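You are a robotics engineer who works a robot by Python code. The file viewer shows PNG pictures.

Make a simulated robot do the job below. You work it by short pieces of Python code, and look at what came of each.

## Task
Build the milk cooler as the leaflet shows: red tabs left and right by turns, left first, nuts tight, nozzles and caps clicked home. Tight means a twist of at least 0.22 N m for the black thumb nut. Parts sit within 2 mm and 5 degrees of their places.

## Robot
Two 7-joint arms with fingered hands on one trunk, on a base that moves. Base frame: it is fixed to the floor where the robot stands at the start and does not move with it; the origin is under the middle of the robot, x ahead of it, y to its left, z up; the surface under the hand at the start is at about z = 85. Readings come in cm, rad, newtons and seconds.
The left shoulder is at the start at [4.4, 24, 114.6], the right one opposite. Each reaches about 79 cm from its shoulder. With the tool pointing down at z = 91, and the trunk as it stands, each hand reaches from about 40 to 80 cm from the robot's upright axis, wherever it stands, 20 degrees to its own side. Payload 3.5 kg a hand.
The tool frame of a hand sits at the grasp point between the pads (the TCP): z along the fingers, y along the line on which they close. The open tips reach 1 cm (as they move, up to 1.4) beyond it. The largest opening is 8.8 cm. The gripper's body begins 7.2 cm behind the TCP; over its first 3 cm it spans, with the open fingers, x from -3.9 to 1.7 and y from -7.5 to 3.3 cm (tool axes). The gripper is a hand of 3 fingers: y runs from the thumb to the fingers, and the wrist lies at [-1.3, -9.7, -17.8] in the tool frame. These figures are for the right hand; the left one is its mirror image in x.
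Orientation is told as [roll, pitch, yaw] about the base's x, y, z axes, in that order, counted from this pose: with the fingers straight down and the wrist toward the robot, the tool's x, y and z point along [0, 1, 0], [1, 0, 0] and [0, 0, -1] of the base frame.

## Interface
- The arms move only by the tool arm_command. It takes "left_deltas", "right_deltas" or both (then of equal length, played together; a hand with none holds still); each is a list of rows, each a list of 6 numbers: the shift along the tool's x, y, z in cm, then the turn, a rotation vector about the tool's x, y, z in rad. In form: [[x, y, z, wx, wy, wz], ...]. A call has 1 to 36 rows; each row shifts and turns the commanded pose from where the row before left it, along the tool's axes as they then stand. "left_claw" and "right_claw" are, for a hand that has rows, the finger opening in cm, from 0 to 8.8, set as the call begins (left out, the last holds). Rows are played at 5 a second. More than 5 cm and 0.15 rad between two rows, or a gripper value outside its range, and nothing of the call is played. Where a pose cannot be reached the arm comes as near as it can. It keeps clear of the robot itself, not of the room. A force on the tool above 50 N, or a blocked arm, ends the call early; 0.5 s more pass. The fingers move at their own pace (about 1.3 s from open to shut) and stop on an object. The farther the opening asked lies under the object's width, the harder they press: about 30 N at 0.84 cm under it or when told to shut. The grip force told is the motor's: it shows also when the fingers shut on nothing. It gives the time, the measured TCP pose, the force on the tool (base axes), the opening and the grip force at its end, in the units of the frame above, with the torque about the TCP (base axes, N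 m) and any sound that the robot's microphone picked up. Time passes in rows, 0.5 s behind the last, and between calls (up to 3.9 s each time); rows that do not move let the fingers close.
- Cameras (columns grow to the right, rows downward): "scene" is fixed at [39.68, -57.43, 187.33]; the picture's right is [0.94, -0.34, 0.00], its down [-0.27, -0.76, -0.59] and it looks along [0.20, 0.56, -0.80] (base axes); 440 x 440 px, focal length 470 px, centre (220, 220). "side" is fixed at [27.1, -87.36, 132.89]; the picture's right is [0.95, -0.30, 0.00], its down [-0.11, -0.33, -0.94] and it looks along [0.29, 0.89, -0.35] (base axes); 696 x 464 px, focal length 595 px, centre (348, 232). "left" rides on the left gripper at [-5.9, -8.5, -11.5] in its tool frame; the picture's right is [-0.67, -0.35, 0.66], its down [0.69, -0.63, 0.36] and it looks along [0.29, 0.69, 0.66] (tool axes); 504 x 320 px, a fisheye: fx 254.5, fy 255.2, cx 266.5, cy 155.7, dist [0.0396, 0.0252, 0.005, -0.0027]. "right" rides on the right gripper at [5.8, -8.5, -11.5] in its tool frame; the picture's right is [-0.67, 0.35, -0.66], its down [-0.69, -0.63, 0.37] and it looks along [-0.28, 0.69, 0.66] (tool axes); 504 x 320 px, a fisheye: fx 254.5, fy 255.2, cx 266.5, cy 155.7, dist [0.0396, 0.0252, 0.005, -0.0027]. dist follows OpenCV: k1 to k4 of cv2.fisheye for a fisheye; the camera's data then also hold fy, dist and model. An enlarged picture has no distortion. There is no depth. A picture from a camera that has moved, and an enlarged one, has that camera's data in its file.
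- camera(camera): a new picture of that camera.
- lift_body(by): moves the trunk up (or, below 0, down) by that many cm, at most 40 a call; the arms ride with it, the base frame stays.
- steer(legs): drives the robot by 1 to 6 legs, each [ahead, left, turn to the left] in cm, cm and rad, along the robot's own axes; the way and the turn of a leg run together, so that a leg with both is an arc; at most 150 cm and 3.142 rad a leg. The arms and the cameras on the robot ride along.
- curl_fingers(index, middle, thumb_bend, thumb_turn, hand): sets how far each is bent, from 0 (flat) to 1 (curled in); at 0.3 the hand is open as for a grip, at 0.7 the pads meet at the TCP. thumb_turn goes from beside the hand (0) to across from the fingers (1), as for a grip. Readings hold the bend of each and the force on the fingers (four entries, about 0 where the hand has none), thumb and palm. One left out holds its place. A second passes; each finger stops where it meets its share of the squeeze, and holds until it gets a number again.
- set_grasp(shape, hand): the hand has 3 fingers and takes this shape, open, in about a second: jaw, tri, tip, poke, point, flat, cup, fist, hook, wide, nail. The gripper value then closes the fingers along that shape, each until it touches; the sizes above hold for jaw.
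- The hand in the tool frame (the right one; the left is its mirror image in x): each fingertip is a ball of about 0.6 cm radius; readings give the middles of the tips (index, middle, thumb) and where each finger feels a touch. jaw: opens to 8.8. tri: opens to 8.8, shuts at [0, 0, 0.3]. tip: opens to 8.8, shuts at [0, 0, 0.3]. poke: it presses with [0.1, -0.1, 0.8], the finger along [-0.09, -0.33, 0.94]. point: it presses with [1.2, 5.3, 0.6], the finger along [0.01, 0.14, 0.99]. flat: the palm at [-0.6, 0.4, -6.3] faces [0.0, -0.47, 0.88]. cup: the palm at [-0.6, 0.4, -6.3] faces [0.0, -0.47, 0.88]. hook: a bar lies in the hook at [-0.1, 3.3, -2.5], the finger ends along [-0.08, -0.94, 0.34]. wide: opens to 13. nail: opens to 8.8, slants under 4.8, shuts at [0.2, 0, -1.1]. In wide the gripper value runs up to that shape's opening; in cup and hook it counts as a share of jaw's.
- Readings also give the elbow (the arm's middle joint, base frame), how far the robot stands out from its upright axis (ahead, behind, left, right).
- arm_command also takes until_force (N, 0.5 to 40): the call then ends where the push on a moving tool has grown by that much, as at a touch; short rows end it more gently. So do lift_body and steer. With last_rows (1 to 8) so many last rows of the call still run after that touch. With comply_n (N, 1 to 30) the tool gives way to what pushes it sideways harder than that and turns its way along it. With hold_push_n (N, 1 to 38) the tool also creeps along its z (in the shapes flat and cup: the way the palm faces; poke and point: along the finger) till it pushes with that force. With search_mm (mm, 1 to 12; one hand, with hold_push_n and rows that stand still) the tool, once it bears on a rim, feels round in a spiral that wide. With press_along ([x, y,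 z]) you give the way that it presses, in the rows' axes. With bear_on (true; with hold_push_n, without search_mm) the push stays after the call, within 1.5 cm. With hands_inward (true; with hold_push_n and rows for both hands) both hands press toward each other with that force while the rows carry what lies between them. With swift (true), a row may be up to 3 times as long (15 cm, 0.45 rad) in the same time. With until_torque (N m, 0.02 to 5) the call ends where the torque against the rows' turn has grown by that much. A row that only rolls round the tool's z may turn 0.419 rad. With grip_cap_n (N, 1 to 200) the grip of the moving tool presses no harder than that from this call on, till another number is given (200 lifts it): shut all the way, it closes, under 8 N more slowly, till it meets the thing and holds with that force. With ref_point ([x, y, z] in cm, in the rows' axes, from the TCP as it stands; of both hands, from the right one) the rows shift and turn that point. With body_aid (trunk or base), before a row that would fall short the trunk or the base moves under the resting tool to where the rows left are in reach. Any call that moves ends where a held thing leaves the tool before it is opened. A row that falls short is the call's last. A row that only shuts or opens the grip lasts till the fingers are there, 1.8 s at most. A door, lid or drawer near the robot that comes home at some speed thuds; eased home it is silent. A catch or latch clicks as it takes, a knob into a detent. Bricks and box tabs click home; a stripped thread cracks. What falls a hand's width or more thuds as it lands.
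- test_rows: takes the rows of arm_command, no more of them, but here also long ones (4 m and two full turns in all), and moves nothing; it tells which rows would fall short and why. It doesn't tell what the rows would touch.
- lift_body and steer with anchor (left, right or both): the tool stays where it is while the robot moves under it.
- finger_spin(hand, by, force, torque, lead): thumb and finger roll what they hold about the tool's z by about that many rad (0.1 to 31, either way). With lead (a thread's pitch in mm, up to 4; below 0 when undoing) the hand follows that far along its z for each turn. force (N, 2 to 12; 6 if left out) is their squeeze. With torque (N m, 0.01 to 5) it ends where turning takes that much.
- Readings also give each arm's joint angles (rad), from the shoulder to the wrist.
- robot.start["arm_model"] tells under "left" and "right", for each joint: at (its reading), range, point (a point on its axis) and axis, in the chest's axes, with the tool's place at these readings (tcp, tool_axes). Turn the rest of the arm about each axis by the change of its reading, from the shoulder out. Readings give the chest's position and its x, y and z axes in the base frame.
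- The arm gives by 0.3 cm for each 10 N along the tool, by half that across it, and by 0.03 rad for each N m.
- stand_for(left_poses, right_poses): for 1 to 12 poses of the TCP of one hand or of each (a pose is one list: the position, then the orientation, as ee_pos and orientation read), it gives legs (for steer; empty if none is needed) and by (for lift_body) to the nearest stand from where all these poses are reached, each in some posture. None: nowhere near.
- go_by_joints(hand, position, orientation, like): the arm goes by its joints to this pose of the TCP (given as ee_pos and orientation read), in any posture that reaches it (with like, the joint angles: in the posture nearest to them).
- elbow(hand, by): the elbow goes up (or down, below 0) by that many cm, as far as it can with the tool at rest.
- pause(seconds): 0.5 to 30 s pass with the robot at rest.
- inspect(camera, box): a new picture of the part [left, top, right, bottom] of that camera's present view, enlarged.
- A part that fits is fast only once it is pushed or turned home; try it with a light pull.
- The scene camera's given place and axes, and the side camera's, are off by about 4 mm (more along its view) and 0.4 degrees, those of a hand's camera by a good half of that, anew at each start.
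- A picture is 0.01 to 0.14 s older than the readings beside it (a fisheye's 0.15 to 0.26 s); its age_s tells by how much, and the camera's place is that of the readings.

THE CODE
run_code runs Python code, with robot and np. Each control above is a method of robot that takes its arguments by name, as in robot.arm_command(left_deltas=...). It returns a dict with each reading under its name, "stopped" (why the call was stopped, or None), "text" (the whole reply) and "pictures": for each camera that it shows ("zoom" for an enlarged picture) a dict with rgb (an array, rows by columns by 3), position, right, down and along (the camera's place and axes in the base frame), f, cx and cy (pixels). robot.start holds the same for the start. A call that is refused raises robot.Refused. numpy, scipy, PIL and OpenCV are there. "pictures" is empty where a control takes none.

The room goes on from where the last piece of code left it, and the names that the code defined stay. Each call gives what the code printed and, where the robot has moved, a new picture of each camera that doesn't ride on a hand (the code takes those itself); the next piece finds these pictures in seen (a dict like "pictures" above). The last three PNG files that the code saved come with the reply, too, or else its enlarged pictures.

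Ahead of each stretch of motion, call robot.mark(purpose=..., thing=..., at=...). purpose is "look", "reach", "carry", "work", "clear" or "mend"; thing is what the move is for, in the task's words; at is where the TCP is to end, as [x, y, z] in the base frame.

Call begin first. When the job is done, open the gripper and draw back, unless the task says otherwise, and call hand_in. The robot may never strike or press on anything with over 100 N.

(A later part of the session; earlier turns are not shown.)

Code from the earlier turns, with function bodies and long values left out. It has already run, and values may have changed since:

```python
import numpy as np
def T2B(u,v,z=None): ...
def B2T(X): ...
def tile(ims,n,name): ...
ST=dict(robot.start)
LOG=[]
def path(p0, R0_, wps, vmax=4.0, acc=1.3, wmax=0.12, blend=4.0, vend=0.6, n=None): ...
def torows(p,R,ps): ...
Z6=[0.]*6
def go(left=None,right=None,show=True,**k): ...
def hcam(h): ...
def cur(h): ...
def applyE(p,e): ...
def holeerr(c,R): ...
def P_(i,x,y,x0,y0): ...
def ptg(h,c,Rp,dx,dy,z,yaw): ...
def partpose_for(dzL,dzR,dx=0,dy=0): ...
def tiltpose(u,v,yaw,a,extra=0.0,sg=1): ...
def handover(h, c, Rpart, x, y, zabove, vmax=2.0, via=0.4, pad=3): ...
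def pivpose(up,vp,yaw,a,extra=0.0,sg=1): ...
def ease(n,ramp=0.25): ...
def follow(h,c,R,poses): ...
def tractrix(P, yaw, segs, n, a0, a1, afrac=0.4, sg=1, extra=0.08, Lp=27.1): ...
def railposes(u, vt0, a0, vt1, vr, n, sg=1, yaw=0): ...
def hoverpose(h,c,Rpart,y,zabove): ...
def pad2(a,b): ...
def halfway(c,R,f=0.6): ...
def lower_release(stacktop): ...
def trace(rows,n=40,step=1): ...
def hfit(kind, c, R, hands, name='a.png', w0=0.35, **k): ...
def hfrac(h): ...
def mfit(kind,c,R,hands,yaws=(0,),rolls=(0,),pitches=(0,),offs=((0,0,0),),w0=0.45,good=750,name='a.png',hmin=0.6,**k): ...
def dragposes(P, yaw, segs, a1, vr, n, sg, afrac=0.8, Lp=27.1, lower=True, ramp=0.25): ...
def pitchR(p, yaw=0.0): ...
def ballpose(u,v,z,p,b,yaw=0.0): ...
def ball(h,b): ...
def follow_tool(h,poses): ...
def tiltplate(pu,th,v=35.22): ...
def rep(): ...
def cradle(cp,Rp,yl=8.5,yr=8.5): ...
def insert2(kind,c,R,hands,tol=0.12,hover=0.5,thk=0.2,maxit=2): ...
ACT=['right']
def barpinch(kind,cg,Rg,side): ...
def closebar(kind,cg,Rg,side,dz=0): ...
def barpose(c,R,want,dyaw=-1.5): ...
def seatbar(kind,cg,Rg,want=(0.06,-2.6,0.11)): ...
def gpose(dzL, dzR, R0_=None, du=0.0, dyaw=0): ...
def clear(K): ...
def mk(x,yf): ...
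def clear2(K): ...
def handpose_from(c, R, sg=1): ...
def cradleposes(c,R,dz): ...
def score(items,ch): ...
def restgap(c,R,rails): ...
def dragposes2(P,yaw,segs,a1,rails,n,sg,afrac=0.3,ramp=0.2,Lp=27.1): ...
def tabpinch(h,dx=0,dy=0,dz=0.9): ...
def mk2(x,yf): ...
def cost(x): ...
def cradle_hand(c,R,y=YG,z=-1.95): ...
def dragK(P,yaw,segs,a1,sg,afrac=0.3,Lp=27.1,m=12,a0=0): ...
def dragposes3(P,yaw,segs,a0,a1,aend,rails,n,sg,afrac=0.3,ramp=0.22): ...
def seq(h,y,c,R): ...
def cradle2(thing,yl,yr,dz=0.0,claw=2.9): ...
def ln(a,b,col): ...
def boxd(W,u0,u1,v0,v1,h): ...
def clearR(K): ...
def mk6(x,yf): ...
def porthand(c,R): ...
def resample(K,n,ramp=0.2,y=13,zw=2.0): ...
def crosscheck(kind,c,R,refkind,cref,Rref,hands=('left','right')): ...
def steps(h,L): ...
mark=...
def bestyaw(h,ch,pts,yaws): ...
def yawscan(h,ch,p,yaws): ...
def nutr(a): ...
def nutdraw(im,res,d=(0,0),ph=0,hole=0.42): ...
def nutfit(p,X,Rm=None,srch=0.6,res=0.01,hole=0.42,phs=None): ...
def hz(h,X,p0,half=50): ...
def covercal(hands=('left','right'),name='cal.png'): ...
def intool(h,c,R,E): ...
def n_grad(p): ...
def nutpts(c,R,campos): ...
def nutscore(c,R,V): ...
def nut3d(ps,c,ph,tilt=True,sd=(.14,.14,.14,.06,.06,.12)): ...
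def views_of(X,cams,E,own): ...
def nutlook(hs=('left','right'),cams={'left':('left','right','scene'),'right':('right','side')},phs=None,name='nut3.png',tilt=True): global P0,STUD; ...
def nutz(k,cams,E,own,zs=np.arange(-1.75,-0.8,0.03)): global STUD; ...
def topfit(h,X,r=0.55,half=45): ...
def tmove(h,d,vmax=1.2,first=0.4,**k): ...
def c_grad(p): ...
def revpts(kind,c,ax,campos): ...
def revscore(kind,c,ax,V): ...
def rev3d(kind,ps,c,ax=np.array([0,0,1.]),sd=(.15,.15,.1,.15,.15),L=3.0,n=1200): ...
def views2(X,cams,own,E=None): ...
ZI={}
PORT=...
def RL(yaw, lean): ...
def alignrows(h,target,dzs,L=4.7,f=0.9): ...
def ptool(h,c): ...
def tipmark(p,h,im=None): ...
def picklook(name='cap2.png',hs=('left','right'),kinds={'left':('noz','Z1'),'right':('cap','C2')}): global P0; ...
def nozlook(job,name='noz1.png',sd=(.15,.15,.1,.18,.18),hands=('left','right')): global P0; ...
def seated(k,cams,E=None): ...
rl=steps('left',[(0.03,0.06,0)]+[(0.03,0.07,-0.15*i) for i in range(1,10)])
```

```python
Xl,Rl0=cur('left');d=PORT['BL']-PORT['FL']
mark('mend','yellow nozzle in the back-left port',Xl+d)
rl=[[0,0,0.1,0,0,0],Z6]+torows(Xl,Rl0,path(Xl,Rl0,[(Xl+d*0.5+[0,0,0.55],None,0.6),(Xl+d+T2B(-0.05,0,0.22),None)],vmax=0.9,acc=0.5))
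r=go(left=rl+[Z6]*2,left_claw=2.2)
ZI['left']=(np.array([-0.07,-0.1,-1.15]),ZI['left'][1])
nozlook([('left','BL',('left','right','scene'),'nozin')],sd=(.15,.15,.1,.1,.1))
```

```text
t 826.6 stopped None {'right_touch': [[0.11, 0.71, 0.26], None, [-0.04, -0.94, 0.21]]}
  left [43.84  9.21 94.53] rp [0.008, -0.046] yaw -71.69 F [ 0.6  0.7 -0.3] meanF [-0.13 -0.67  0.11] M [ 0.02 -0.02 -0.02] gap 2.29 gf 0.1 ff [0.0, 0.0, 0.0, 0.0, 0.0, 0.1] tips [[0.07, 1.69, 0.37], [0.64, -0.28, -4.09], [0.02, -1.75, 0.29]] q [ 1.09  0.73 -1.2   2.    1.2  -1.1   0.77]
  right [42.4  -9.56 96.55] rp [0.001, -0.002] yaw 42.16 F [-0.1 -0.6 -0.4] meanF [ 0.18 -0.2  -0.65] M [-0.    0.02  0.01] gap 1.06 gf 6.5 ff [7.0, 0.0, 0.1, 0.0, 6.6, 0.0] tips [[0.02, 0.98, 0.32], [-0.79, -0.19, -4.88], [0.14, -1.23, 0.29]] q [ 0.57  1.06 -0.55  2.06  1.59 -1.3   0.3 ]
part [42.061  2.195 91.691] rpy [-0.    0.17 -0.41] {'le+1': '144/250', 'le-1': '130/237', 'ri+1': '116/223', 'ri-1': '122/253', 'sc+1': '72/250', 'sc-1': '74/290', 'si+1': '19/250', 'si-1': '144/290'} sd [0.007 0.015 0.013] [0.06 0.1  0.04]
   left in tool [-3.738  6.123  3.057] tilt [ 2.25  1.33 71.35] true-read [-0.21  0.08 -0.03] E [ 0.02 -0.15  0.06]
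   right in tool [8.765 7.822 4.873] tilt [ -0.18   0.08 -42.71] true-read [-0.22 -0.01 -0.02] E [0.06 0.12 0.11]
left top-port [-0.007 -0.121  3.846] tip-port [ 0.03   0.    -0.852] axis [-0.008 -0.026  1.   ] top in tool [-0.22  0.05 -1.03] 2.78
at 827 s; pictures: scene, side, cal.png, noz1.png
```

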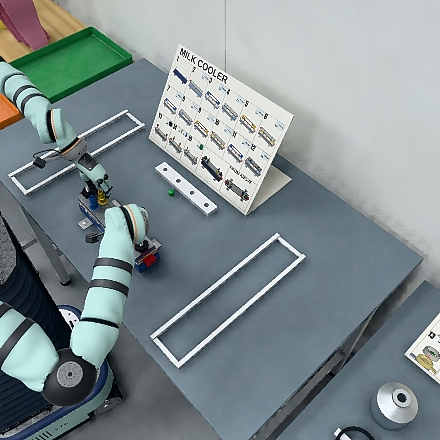

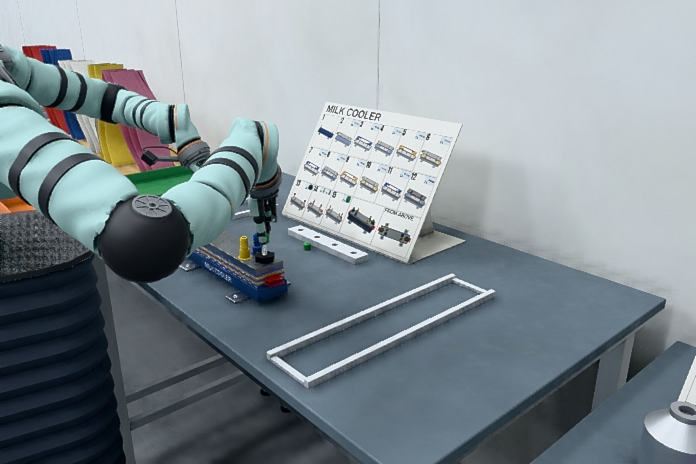

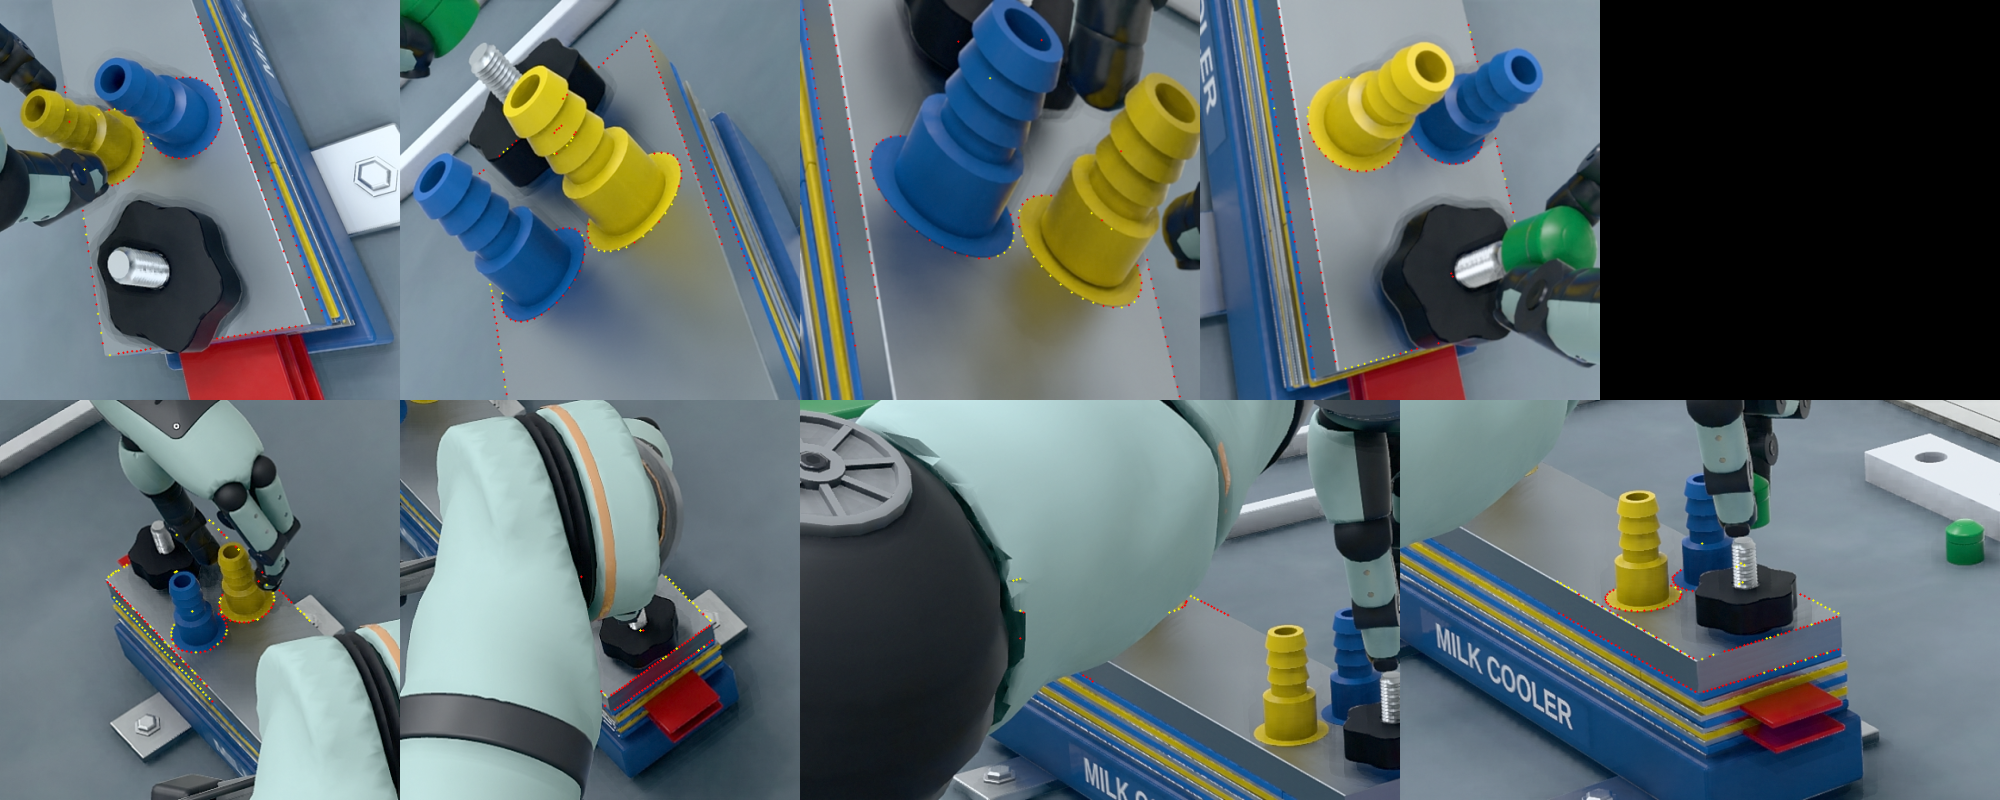

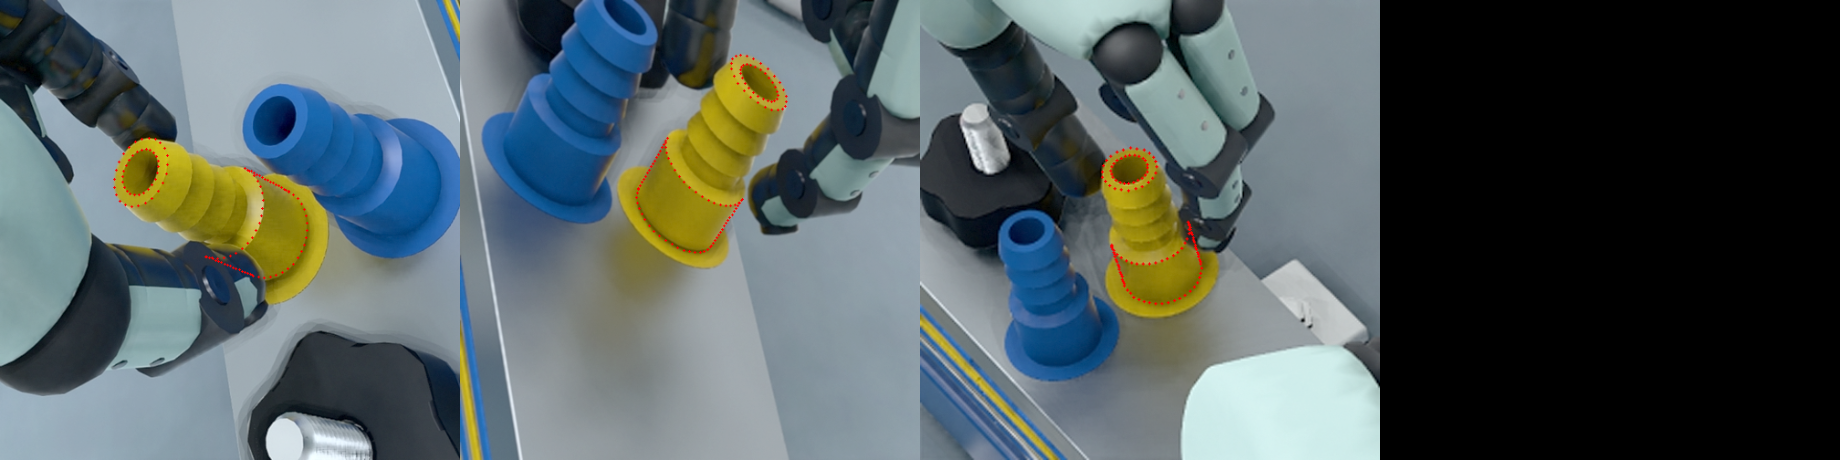

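```python
r=go(left=[[-0.14,0.07,0.1,0,0,0]]+[Z6]*5,left_claw=0,grip_cap_n=12,show=False);print(ST['left_fingertips'],ST['left_gripper_force'],ST['left_force'])
r=go(left=steps('left',[(0,0.03,-0.14*i) for i in range(1,6)])+[Z6]*3,until_force=14)
ST.pop('heard',None)
nozlook([('left','BL',('left','right','scene'),'nozin')],sd=(.1,.1,.1,.08,.08))
```

```text
[[-0.1, 0.9, 0.38], [0.73, -0.3, -4.6], [-0.08, -1.13, 0.21]] 8.3 [-0.6, 0.4, -1.4]
t 830.0 stopped None {'left_touch': [[-0.22, 0.62, 0.31], None, [-0.1, -0.66, 0.35]], 'right_touch': [[0.09, 0.84, 0.3], None, [0.19, -0.83, 0.09]]}
  left [43.55  9.2  94.22] rp [0.01, -0.046] yaw -71.80 F [ 0.2  1.2 11.1] meanF [ 0.63  1.1  11.38] M [ 0.08  0.02 -0.01] gap 0.78 gf 12.2 ff [12.4, 0.0, 0.1, 0.0, 13.8, 0.1] tips [[-0.23, 0.83, 0.28], [0.73, -0.15, -4.99], [-0.08, -1.13, 0.21]] q [ 1.08  0.72 -1.2   1.99  1.18 -1.1   0.77]
  right [42.37 -9.52 96.57] rp [0.001, -0.002] yaw 42.16 F [ 0.2 -0.5  0.4] meanF [-0.11  0.32  0.19] M [-0.02 -0.    0.04] gap 0.97 gf 6.6 ff [6.5, 0.1, 0.1, 0.0, 6.5, 0.0] tips [[0.1, 1.12, 0.44], [-0.79, -0.19, -4.88], [0.1, -1.25, 0.19]] q [ 0.57  1.06 -0.55  2.06  1.59 -1.3   0.3 ]
part [42.06   2.191 91.693] rpy [-0.03  0.16 -0.4 ] {'le+1': '153/250', 'le-1': '120/244', 'ri+1': '120/222', 'ri-1': '125/253', 'sc+1': '86/250', 'sc-1': '71/290', 'si+1': '24/250', 'si-1': '148/290'} sd [0.007 0.015 0.012] [0.05 0.1  0.04]
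   left in tool [-3.548  6.119  2.628] tilt [ 2.32  1.42 71.33] true-read [-0.1   0.02 -0.16] E [ 0.09 -0.07  0.08]
   right in tool [8.705 7.822 4.866] tilt [ -0.2    0.09 -42.71] true-read [-0.22 -0.   -0.05] E [0.06 0.13 0.09]
left top-port [-0.245 -0.128  3.76 ] tip-port [-0.008 -0.153 -0.934] axis [-0.05   0.005  0.999] top in tool [-0.25 -0.02 -1.38] 2.513
at 830 s; pictures: scene, side, cal.png, noz1.png
```

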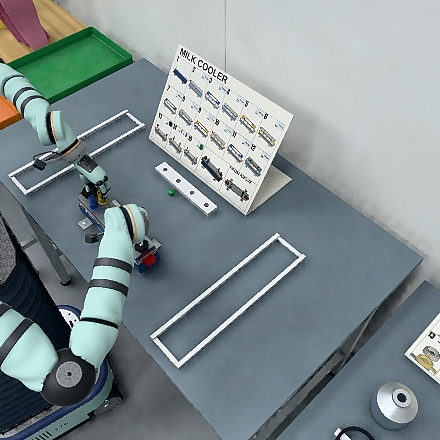

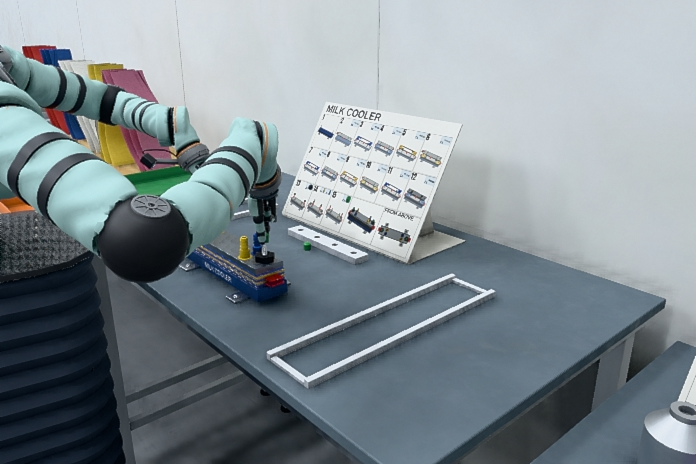

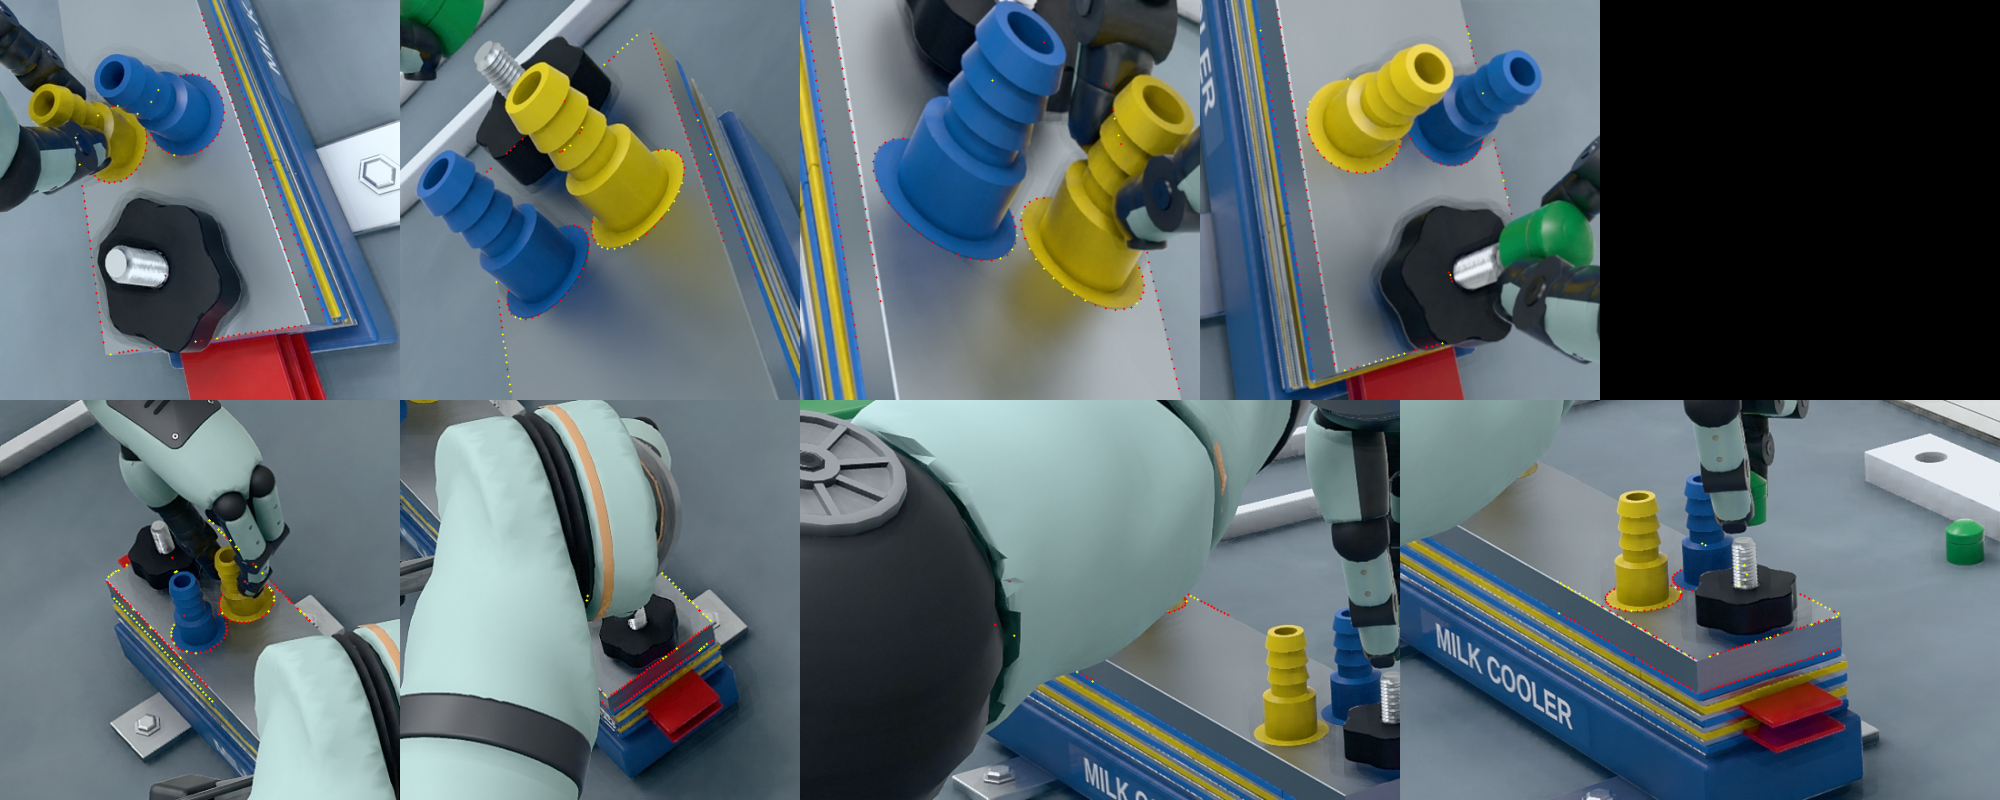

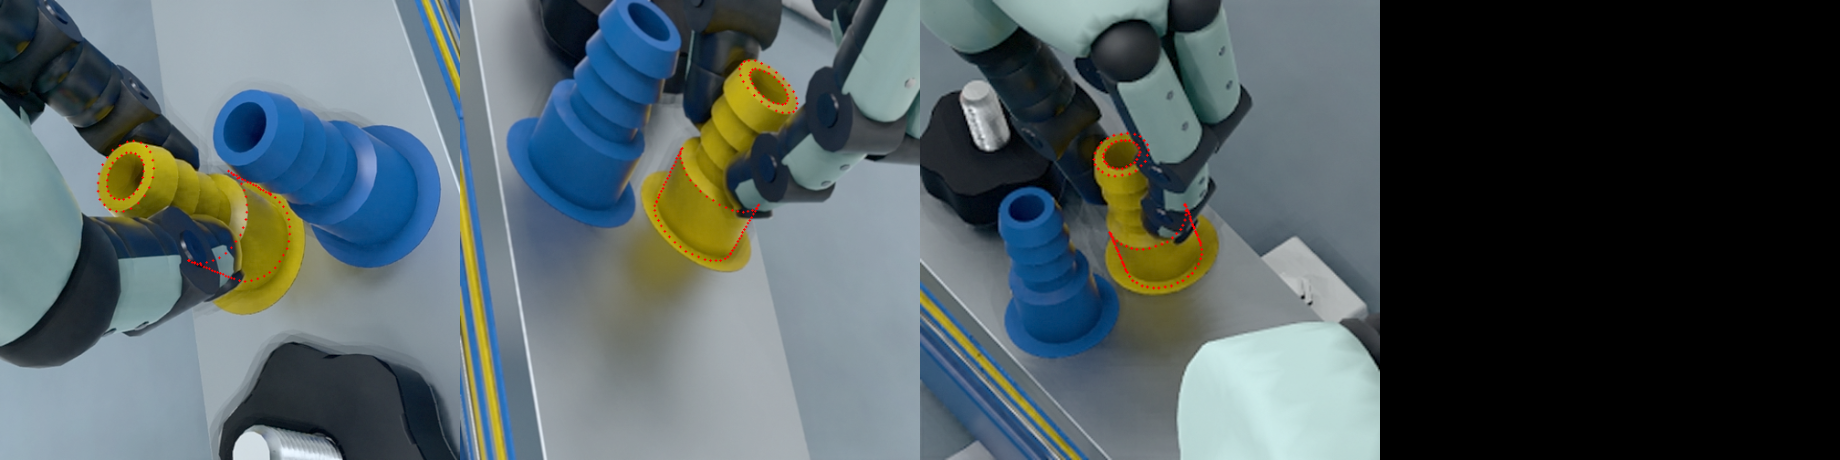

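```python
r=go(left=steps('left',[(0.08,0.03,0),(0.16,0.05,-0.02),(0.2,0.06,-0.08)])+[Z6]*3)
ST.pop('heard',None)
nozlook([('left','BL',('left','right','scene'),'nozin')],sd=(.1,.1,.1,.08,.08))
```

```text
t 831.3 stopped None {'left_touch': [[-0.19, 0.58, 0.3], None, [-0.15, -0.71, 0.32]], 'right_touch': [[0.02, 0.59, 0.13], None, [-0.04, -0.87, 0.21]]}
  left [43.78  9.21 94.08] rp [0.008, -0.046] yaw -71.80 F [-0.4  1.5 11.5] meanF [ 0.1   0.51 11.64] M [ 0.01  0.04 -0.02] gap 0.79 gf 12.0 ff [13.0, 0.0, 0.0, 0.0, 14.0, 0.1] tips [[-0.23, 0.83, 0.28], [0.73, -0.15, -4.99], [-0.11, -1.11, 0.3]] q [ 1.08  0.72 -1.2   1.99  1.18 -1.09  0.76]
  right [42.24 -9.37 96.47] rp [0.001, -0.002] yaw 42.16 F [ 0.1 -1.1 -0.7] meanF [-0.32  0.11 -0.27] M [ 0.01 -0.02 -0.01] gap 0.98 gf 7.4 ff [6.9, 0.1, 0.1, 0.1, 6.6, 0.1] tips [[0.06, 1.0, 0.27], [-0.79, -0.19, -4.88], [0.04, -1.29, 0.15]] q [ 0.57  1.06 -0.55  2.06  1.59 -1.3   0.3 ]
part [42.065  2.193 91.691] rpy [-0.03  0.18 -0.38] {'le+1': '146/250', 'le-1': '119/239', 'ri+1': '114/224', 'ri-1': '123/253', 'sc+1': '88/250', 'sc-1': '67/290', 'si+1': '22/250', 'si-1': '152/290'} sd [0.007 0.015 0.013] [0.06 0.1  0.04]
   left in tool [-3.738  6.131  2.572] tilt [ 2.4   1.4  71.33] true-read [-0.15  0.09 -0.08] E [-0.09 -0.06  0.04]
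   right in tool [8.715 7.832 4.877] tilt [ -0.21   0.2  -42.71] true-read [-0.1  -0.17  0.06] E [-0.12  0.14 -0.05]
left top-port [-1.000e-03 -1.100e-02  3.709e+00] tip-port [ 0.04   0.006 -0.991] axis [-0.009 -0.004  1.   ] top in tool [-0.18 -0.04 -1.4 ] 2.532
at 831 s; pictures: scene, side, cal.png, noz1.png
```

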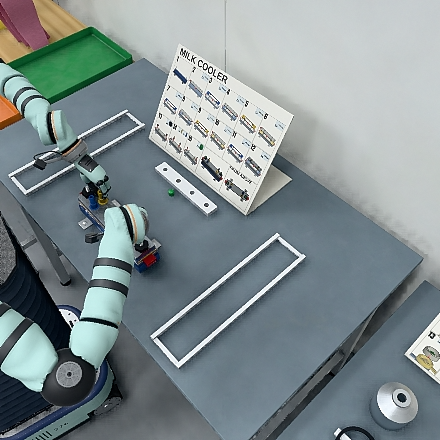

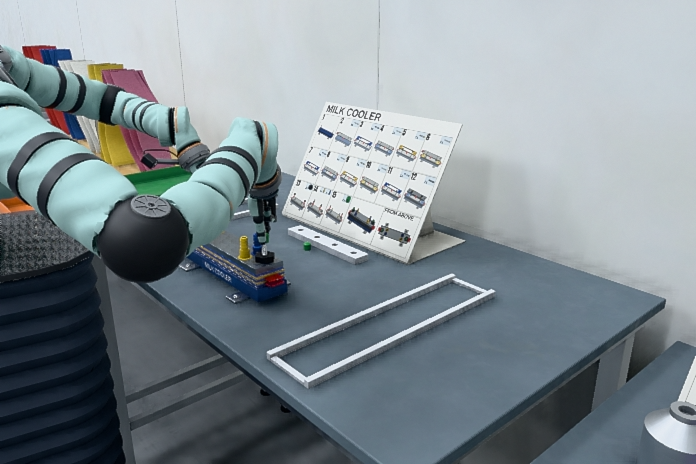

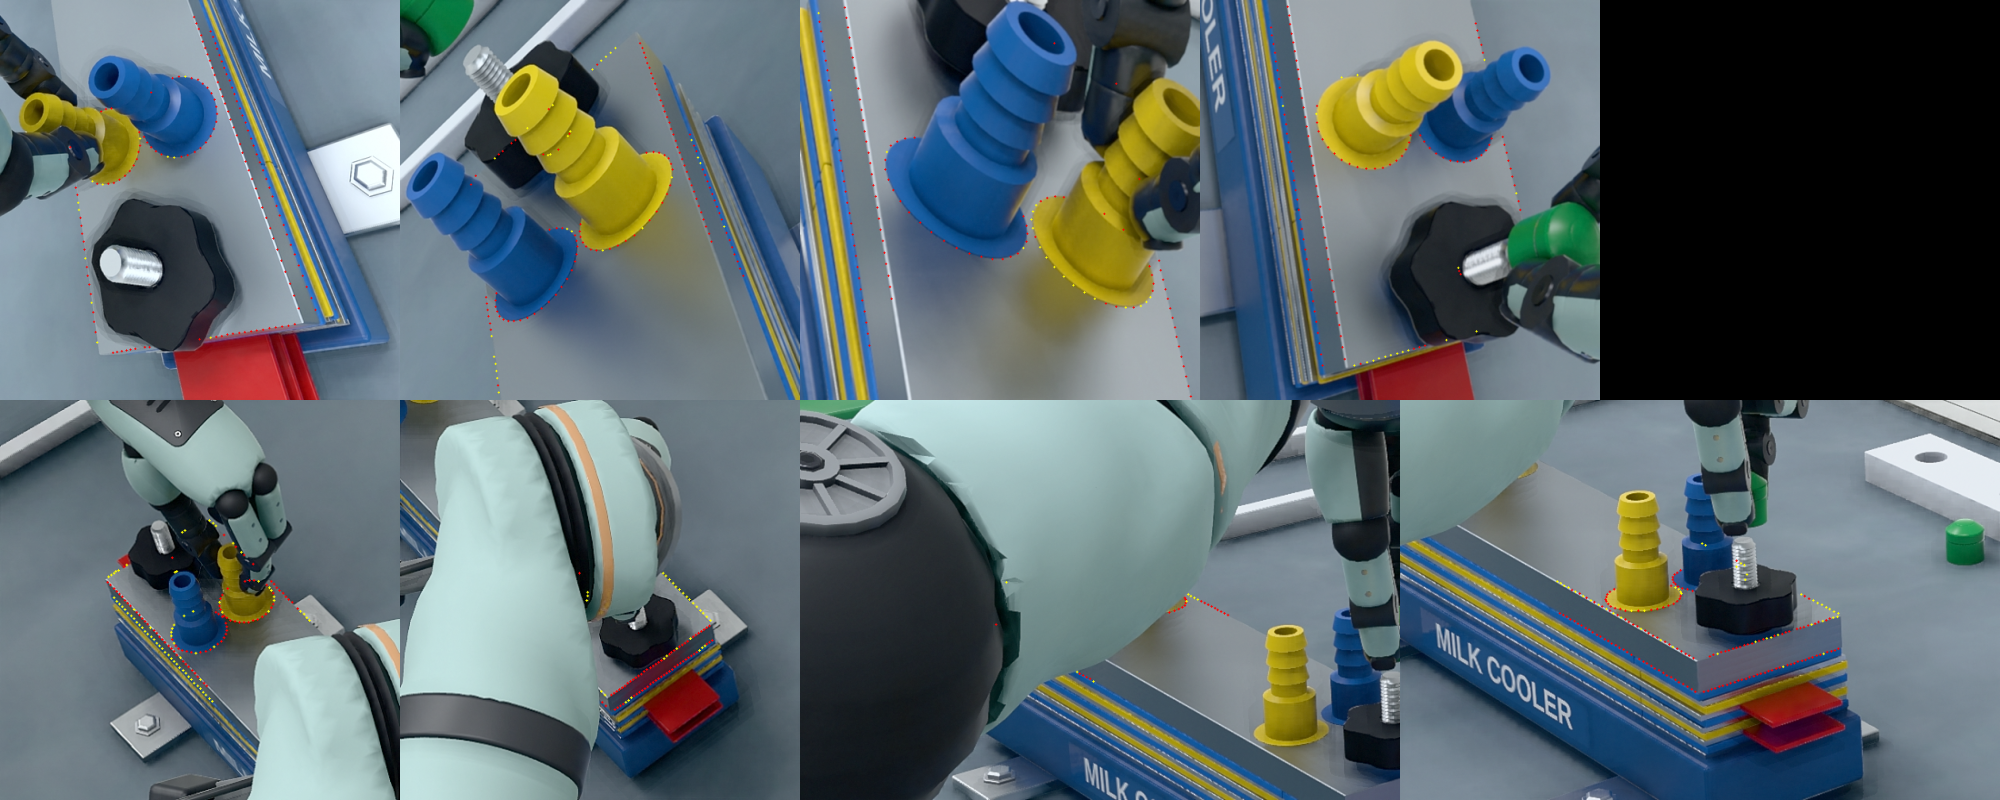

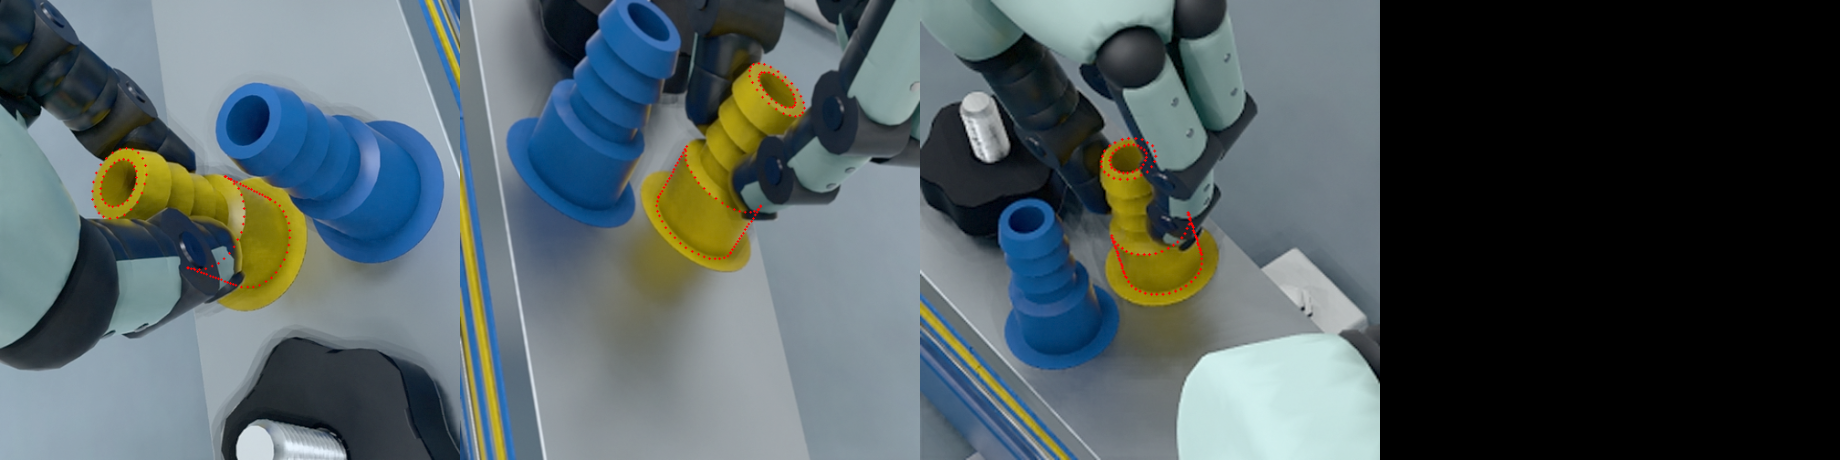

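```python
ST.pop('heard',None)
X,Rh=cur('left')
mark('work','yellow nozzle (back left): light pull check',X+[0,0,0.72])
r=go(left=steps('left',[(0,0,0.3),(0,0,0.55),(0,0,0.72)])+[Z6]*3)
c,R,E=covercal(('left','right'));P0={h:hcam(h) for h in ACT}
o=seated('BL',('left','right','side','scene'),E);tile(o,4,'seat.png')
```

```text
t 833.0 stopped None {'left_touch': [[-0.02, 0.65, 0.31], None, [-0.13, -0.68, 0.37]], 'right_touch': [[0.07, 0.62, 0.19], None, [0.02, -0.93, 0.28]]}
  left [43.73  9.31 94.32] rp [0.008, -0.045] yaw -71.86 F [-0.3  0.   0.4] meanF [-0.53  0.2   0.16] M [-0.04 -0.02  0.02] gap 0.62 gf 5.7 ff [5.5, 0.1, 0.1, 0.0, 5.7, 0.0] tips [[0.03, 1.01, 0.35], [0.73, -0.24, -5.06], [-0.21, -1.2, 0.26]] q [ 1.08  0.73 -1.2   1.99  1.19 -1.1   0.76]
  right [42.28 -9.4  96.47] rp [0.001, -0.002] yaw 42.16 F [-0.5  0.2 -0.1] meanF [ 0.25 -0.16  0.06] M [ 0.01 -0.02  0.  ] gap 0.98 gf 6.8 ff [6.9, 0.0, 0.0, 0.1, 6.6, 0.0] tips [[0.06, 1.0, 0.27], [-0.79, -0.19, -4.88], [0.04, -1.29, 0.15]] q [ 0.57  1.06 -0.55  2.06  1.59 -1.3   0.3 ]
part [42.056  2.19  91.706] rpy [ 0.05  0.23 -0.4 ] {'le+1': '153/250', 'le-1': '136/238', 'ri+1': '115/222', 'ri-1': '122/253', 'sc+1': '78/250', 'sc-1': '69/290', 'si+1': '14/250', 'si-1': '148/290'} sd [0.008 0.015 0.014] [0.06 0.1  0.04]
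   left in tool [-3.763  6.11   2.779] tilt [ 2.19  1.49 71.38] true-read [-0.07 -0.03 -0.06] E [ 0.01 -0.22  0.04]
   right in tool [8.76  7.832 4.885] tilt [ -0.2    0.13 -42.7 ] true-read [-0.11 -0.18  0.07] E [0.12 0.13 0.09]
BL top-port [ 9.600e-02 -2.000e-03  3.742e+00] axis [ 0.015 -0.002  1.   ] 2.68
at 833 s; pictures: scene, side, cal.png, seat.png
```

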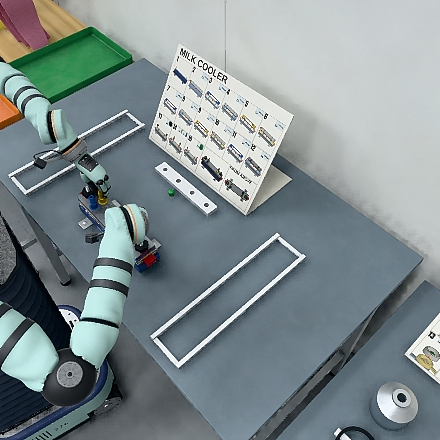

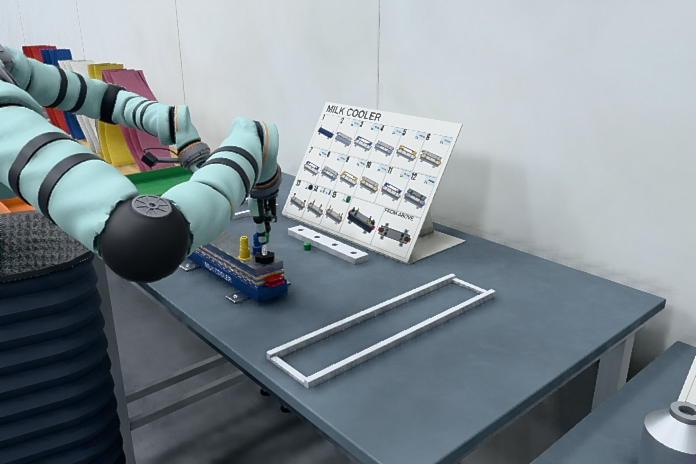

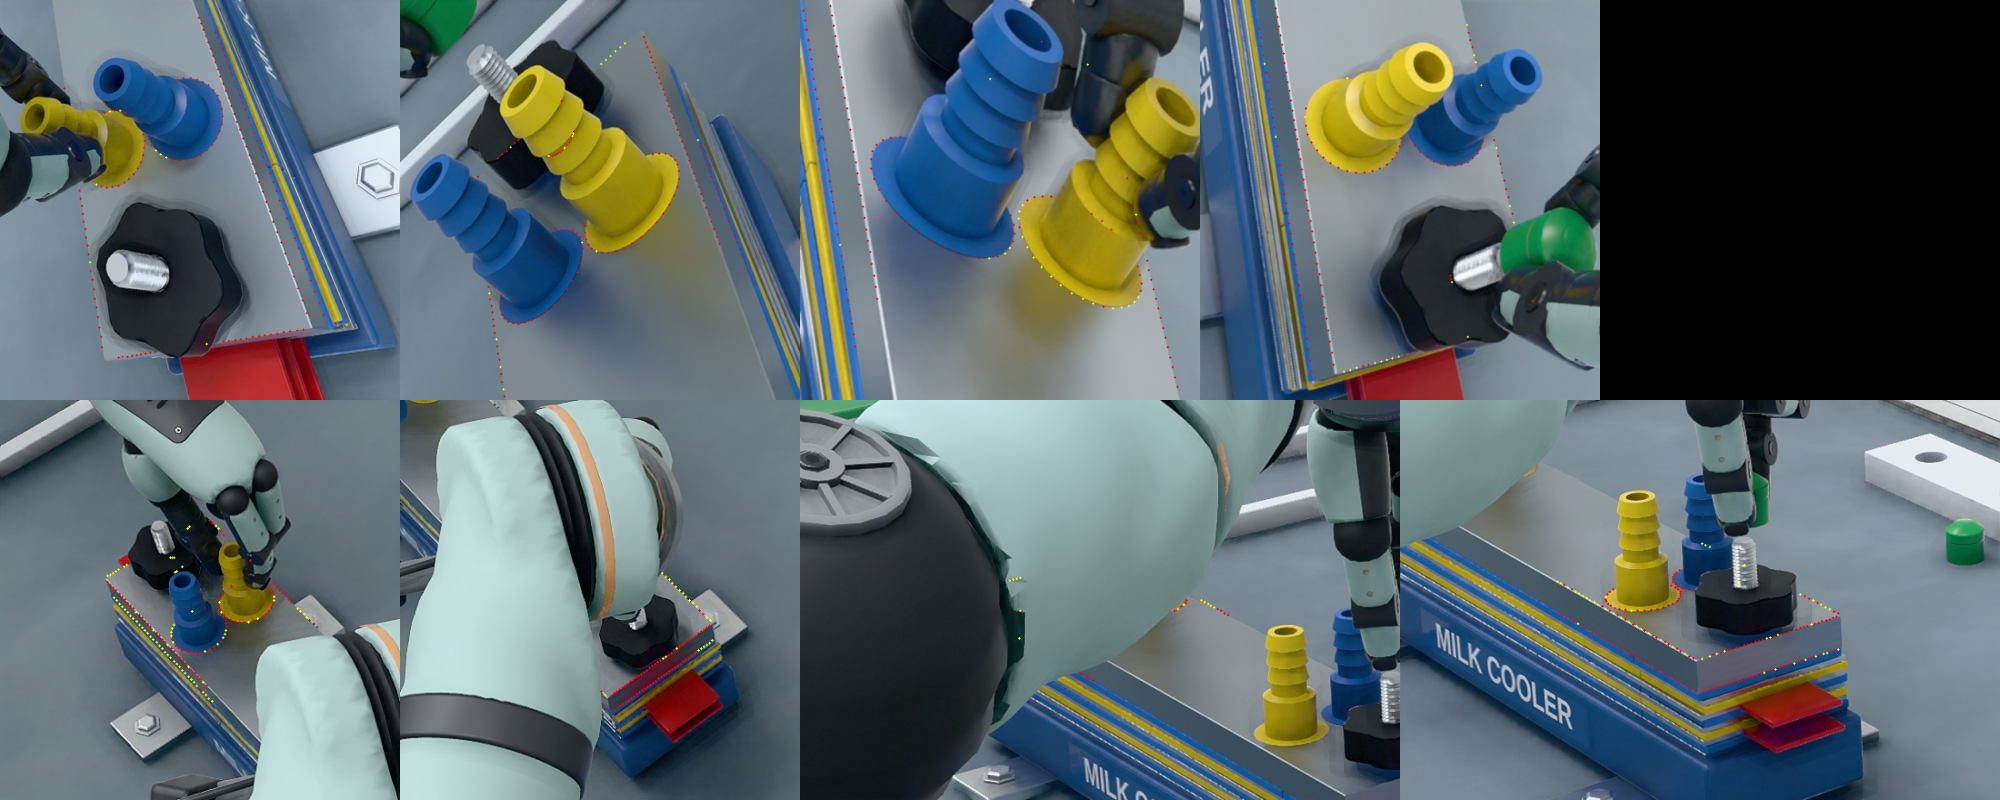

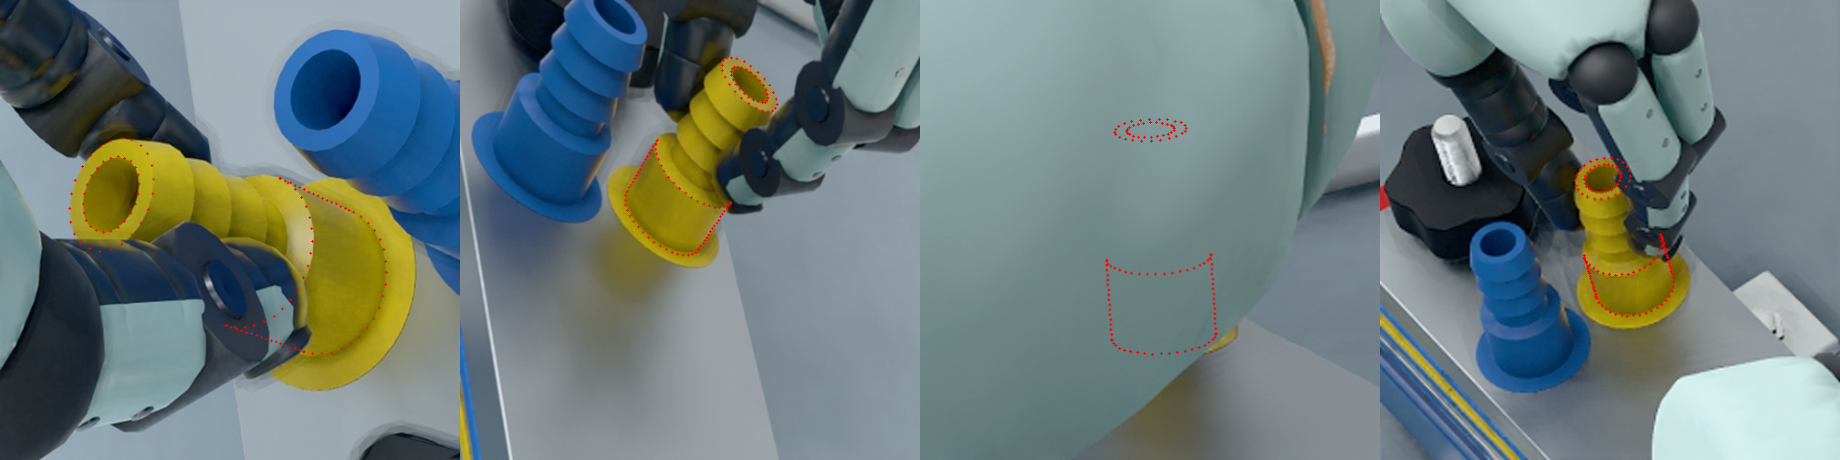

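```python
for L_ in LOG[-16:]:
    print(L_['time_s'],L_.get('stopped'),L_.get('heard'),B2T(L_['left_ee_pos']).round(2),'F',B2T(L_['left_force']).round(1),B2T(L_['left_mean force']).round(2) if 'left_mean force' in L_ else None,'gap',L_['left_finger_gap'],'gf',L_['left_gripper_force'],L_['left_fingertips'][0],L_['left_fingertips'][2])
print(LOG[-1]['text'])
```

```text
801.2 None snap [43.62  9.3  94.09] F [-0.4  1.3 10.2] [-0.    0.43  8.68] gap 1.12 gf 12.1 [-0.21, 0.96, 0.3] [0.03, -1.14, 0.17]
803.3 None None [43.64  9.29 94.27] F [ 0.5  0.8 -2.2] [ 0.4  -0.13 -0.01] gap 1.1 gf 12.2 [-0.21, 0.96, 0.3] [-0.22, -1.03, 0.2]
804.5 None None [43.66  9.45 94.4 ] F [ 0.9  0.4 -4.7] [ 1.13  0.42 -4.97] gap 1.1 gf 11.9 [-0.21, 0.96, 0.3] [-0.22, -1.03, 0.2]
808.8 None None [64.91 10.68 92.12] F [0.3 0.1 0. ] [-0.17 -0.18 -0.01] gap 2.54 gf 0.0 [-0.07, 1.87, 0.28] [0.01, -1.97, 0.24]
810.5 None None [65.2  10.91 89.1 ] F [-0.1  0.2  0.1] [-0.28 -0.09 -0.03] gap 2.54 gf 0.0 [-0.07, 1.87, 0.28] [0.01, -1.97, 0.24]
813.3 None None [65.21 10.91 89.12] F [ 0.2 -0.2 -0.4] [ 0.26 -0.25 -0.25] gap 0.59 gf 6.9 [-0.1, 0.96, 0.38] [0.03, -1.22, 0.29]
817.4 None None [40.79  9.12 95.91] F [-0.6  0.3 -0.5] [-0.04 -0.21 -0.35] gap 0.59 gf 7.0 [-0.1, 0.96, 0.38] [-0.17, -1.17, 0.32]
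818.8 None None [41.1   9.16 95.47] F [-0.1  0.6  0. ] [ 0.02 -0.46 -0.22] gap 0.59 gf 6.8 [-0.1, 0.96, 0.38] [-0.17, -1.17, 0.32]
820.6 None None [40.9   9.26 95.07] F [-0.1  0.   2.7] [-0.5   0.31  2.9 ] gap 0.6 gf 6.8 [-0.1, 0.96, 0.38] [-0.07, -1.07, 0.24]
823.2 None snap [40.86  9.3  94.04] F [-0.8  1.  14.3] [ 0.13  1.14 13.59] gap 0.55 gf 12.1 [-0.13, 0.85, 0.32] [-0.07, -1.07, 0.24]
824.7 None None [40.9   9.27 94.3 ] F [-0.9 -0.5 -3.4] [-1.17 -0.32 -2.88] gap 0.44 gf 11.8 [-0.13, 0.85, 0.32] [-0.08, -1.08, 0.33]
826.6 None None [43.84  9.21 94.53] F [ 0.6  0.7 -0.3] [-0.13 -0.67  0.11] gap 2.29 gf 0.1 [0.07, 1.69, 0.37] [0.02, -1.75, 0.29]
828.3 None None [43.55  9.22 94.45] F [-0.4  0.6 -1.4] [-0.07  0.27  0.14] gap 0.79 gf 8.3 [-0.1, 0.9, 0.38] [-0.08, -1.13, 0.21]
830.0 None None [43.55  9.2  94.22] F [ 0.2  1.2 11.1] [ 0.63  1.1  11.38] gap 0.78 gf 12.2 [-0.23, 0.83, 0.28] [-0.08, -1.13, 0.21]
831.3 None None [43.78  9.21 94.08] F [-0.4  1.5 11.5] [ 0.1   0.51 11.64] gap 0.79 gf 12.0 [-0.23, 0.83, 0.28] [-0.11, -1.11, 0.3]
833.0 None None [43.73  9.31 94.32] F [-0.3  0.   0.4] [-0.53  0.2   0.16] gap 0.62 gf 5.7 [0.03, 1.01, 0.35] [-0.21, -1.2, 0.26]
time_s: 833.0
left_ee_pos: [36.39, 25.97, 94.32]
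left_orientation: [0.008, -0.045, -0.844]
left_force: [-0.3, -0.1, 0.4]
left_mean force: [-0.57, -0.03, 0.16]
left_moment: [-0.03, -0.04, 0.02]
left_finger_gap: 0.62
left_gripper_force: 5.7
left_shape: tip
left_bend: [0.65, 1.0, 0.66, 1.0]
left_finger forces: [5.5, 0.1, 0.1, 0.0, 5.7, 0.0]
left_fingertips: [[0.03, 1.01, 0.35], [0.73, -0.24, -5.06], [-0.21, -1.2, 0.26]]
left_touch: [[-0.02, 0.65, 0.31], -, [-0.13, -0.68, 0.37]]
left_joint angles: [1.084, 0.726, -1.201, 1.991, 1.192, -1.1, 0.763]
left_elbow: [17.55, 60.41, 112.88]
right_ee_pos: [42.52, 8.24, 96.47]
right_orientation: [0.001, -0.002, 1.146]
right_force: [-0.5, 0.0, -0.1]
right_mean force: [0.29, -0.05, 0.06]
right_moment: [0.02, -0.01, 0.0]
right_finger_gap: 0.98
right_gripper_force: 6.8
right_shape: tip
right_bend: [0.66, 1.0, 0.64, 1.0]
right_finger forces: [6.9, 0.0, 0.0, 0.1, 6.6, 0.0]
right_fingertips: [[0.06, 1.0, 0.27], [-0.79, -0.19, -4.88], [0.04, -1.29, 0.15]]
right_touch: [[0.07, 0.62, 0.19], -, [0.02, -0.93, 0.28]]
right_joint angles: [0.567, 1.059, -0.546, 2.065, 1.587, -1.295, 0.304]
right_elbow: [24.06, -25.08, 110.49]
left joints allow a turn about the tool's z of: [4.538, -1.396]
trunk travel left (down, up): [-30.3, 15.2]
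robot x, y, heading: [-3.54, 18.12, 0.218]
stands out: [46.5, 25.8, 42.8, 55.7]
chest position: [-4.35, 17.54, 122.77]
chest axes: [[0.9737, 0.2184, -0.0654], [-0.2188, 0.9758, 0.0006], [0.064, 0.0137, 0.9979]]
at 833 s; pictures: none, as the robot has not moved
```

```python
ST.pop('heard',None)
X,Rh=cur('left')
mark('work','yellow nozzle (back left): pull check',X+[0,0,0.4])
r=go(left=[Z6]*2+steps('left',[(0,0,0.15*i) for i in range(1,6)])+[Z6]*3,left_claw=0,grip_cap_n=12,until_force=7)
c,R,E=covercal(('left','right'));P0={h:hcam(h) for h in ACT}
o=seated('BL',('left','right','scene'),E);tile(o,4,'seat.png')
```

```text
t 834.9 stopped stopped in row 7 (left hand): the force on the tool changed by as much as was asked; the commanded pose now lies on the row's line, as far along as the tool got {'left_touch': [[-0.43, 0.67, 0.42], None, [-0.28, -0.6, 0.29]], 'right_touch': [[0.05, 0.6, 0.19], None, [-0.01, -0.93, 0.23]]}
  left [43.9   9.34 94.51] rp [0.01, -0.046] yaw -71.74 F [ 0.9 -0.9  0.5] meanF None M [0.   0.   0.01] gap 0.56 gf 12.4 ff [10.7, 0.0, 0.0, 0.1, 10.9, 0.0] tips [[-0.44, 0.89, 0.42], [0.73, -0.24, -5.06], [-0.13, -1.06, 0.27]] q [ 1.09  0.73 -1.2   2.    1.19 -1.1   0.77]
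  right [42.21 -9.5  96.49] rp [0.001, -0.002] yaw 42.16 F [0.3 0.3 0.5] meanF None M [-0.   -0.03  0.  ] gap 0.98 gf 7.5 ff [6.9, 0.0, 0.0, 0.1, 6.6, 0.0] tips [[0.06, 1.0, 0.27], [-0.79, -0.19, -4.88], [0.04, -1.29, 0.15]] q [ 0.57  1.06 -0.55  2.06  1.59 -1.3   0.3 ]
part [42.05   2.184 91.705] rpy [ 0.03  0.3  -0.45] {'le+1': '149/250', 'le-1': '127/236', 'ri+1': '120/222', 'ri-1': '122/253', 'sc+1': '77/250', 'sc-1': '71/290', 'si+1': '19/250', 'si-1': '141/290'} sd [0.007 0.015 0.013] [0.06 0.1  0.04]
   left in tool [-3.83   6.157  3.016] tilt [ 2.3   1.5  71.31] true-read [-0.2   0.   -0.04] E [-0.02 -0.1   0.03]
   right in tool [8.746 7.818 4.869] tilt [ -0.23   0.17 -42.72] true-read [-0.05 -0.07  0.03] E [0.09 0.14 0.09]
BL top-port [-0.011 -0.037  3.888] axis [ 0.    -0.018  1.   ] 2.61
at 835 s; pictures: scene, side, cal.png, seat.png
```

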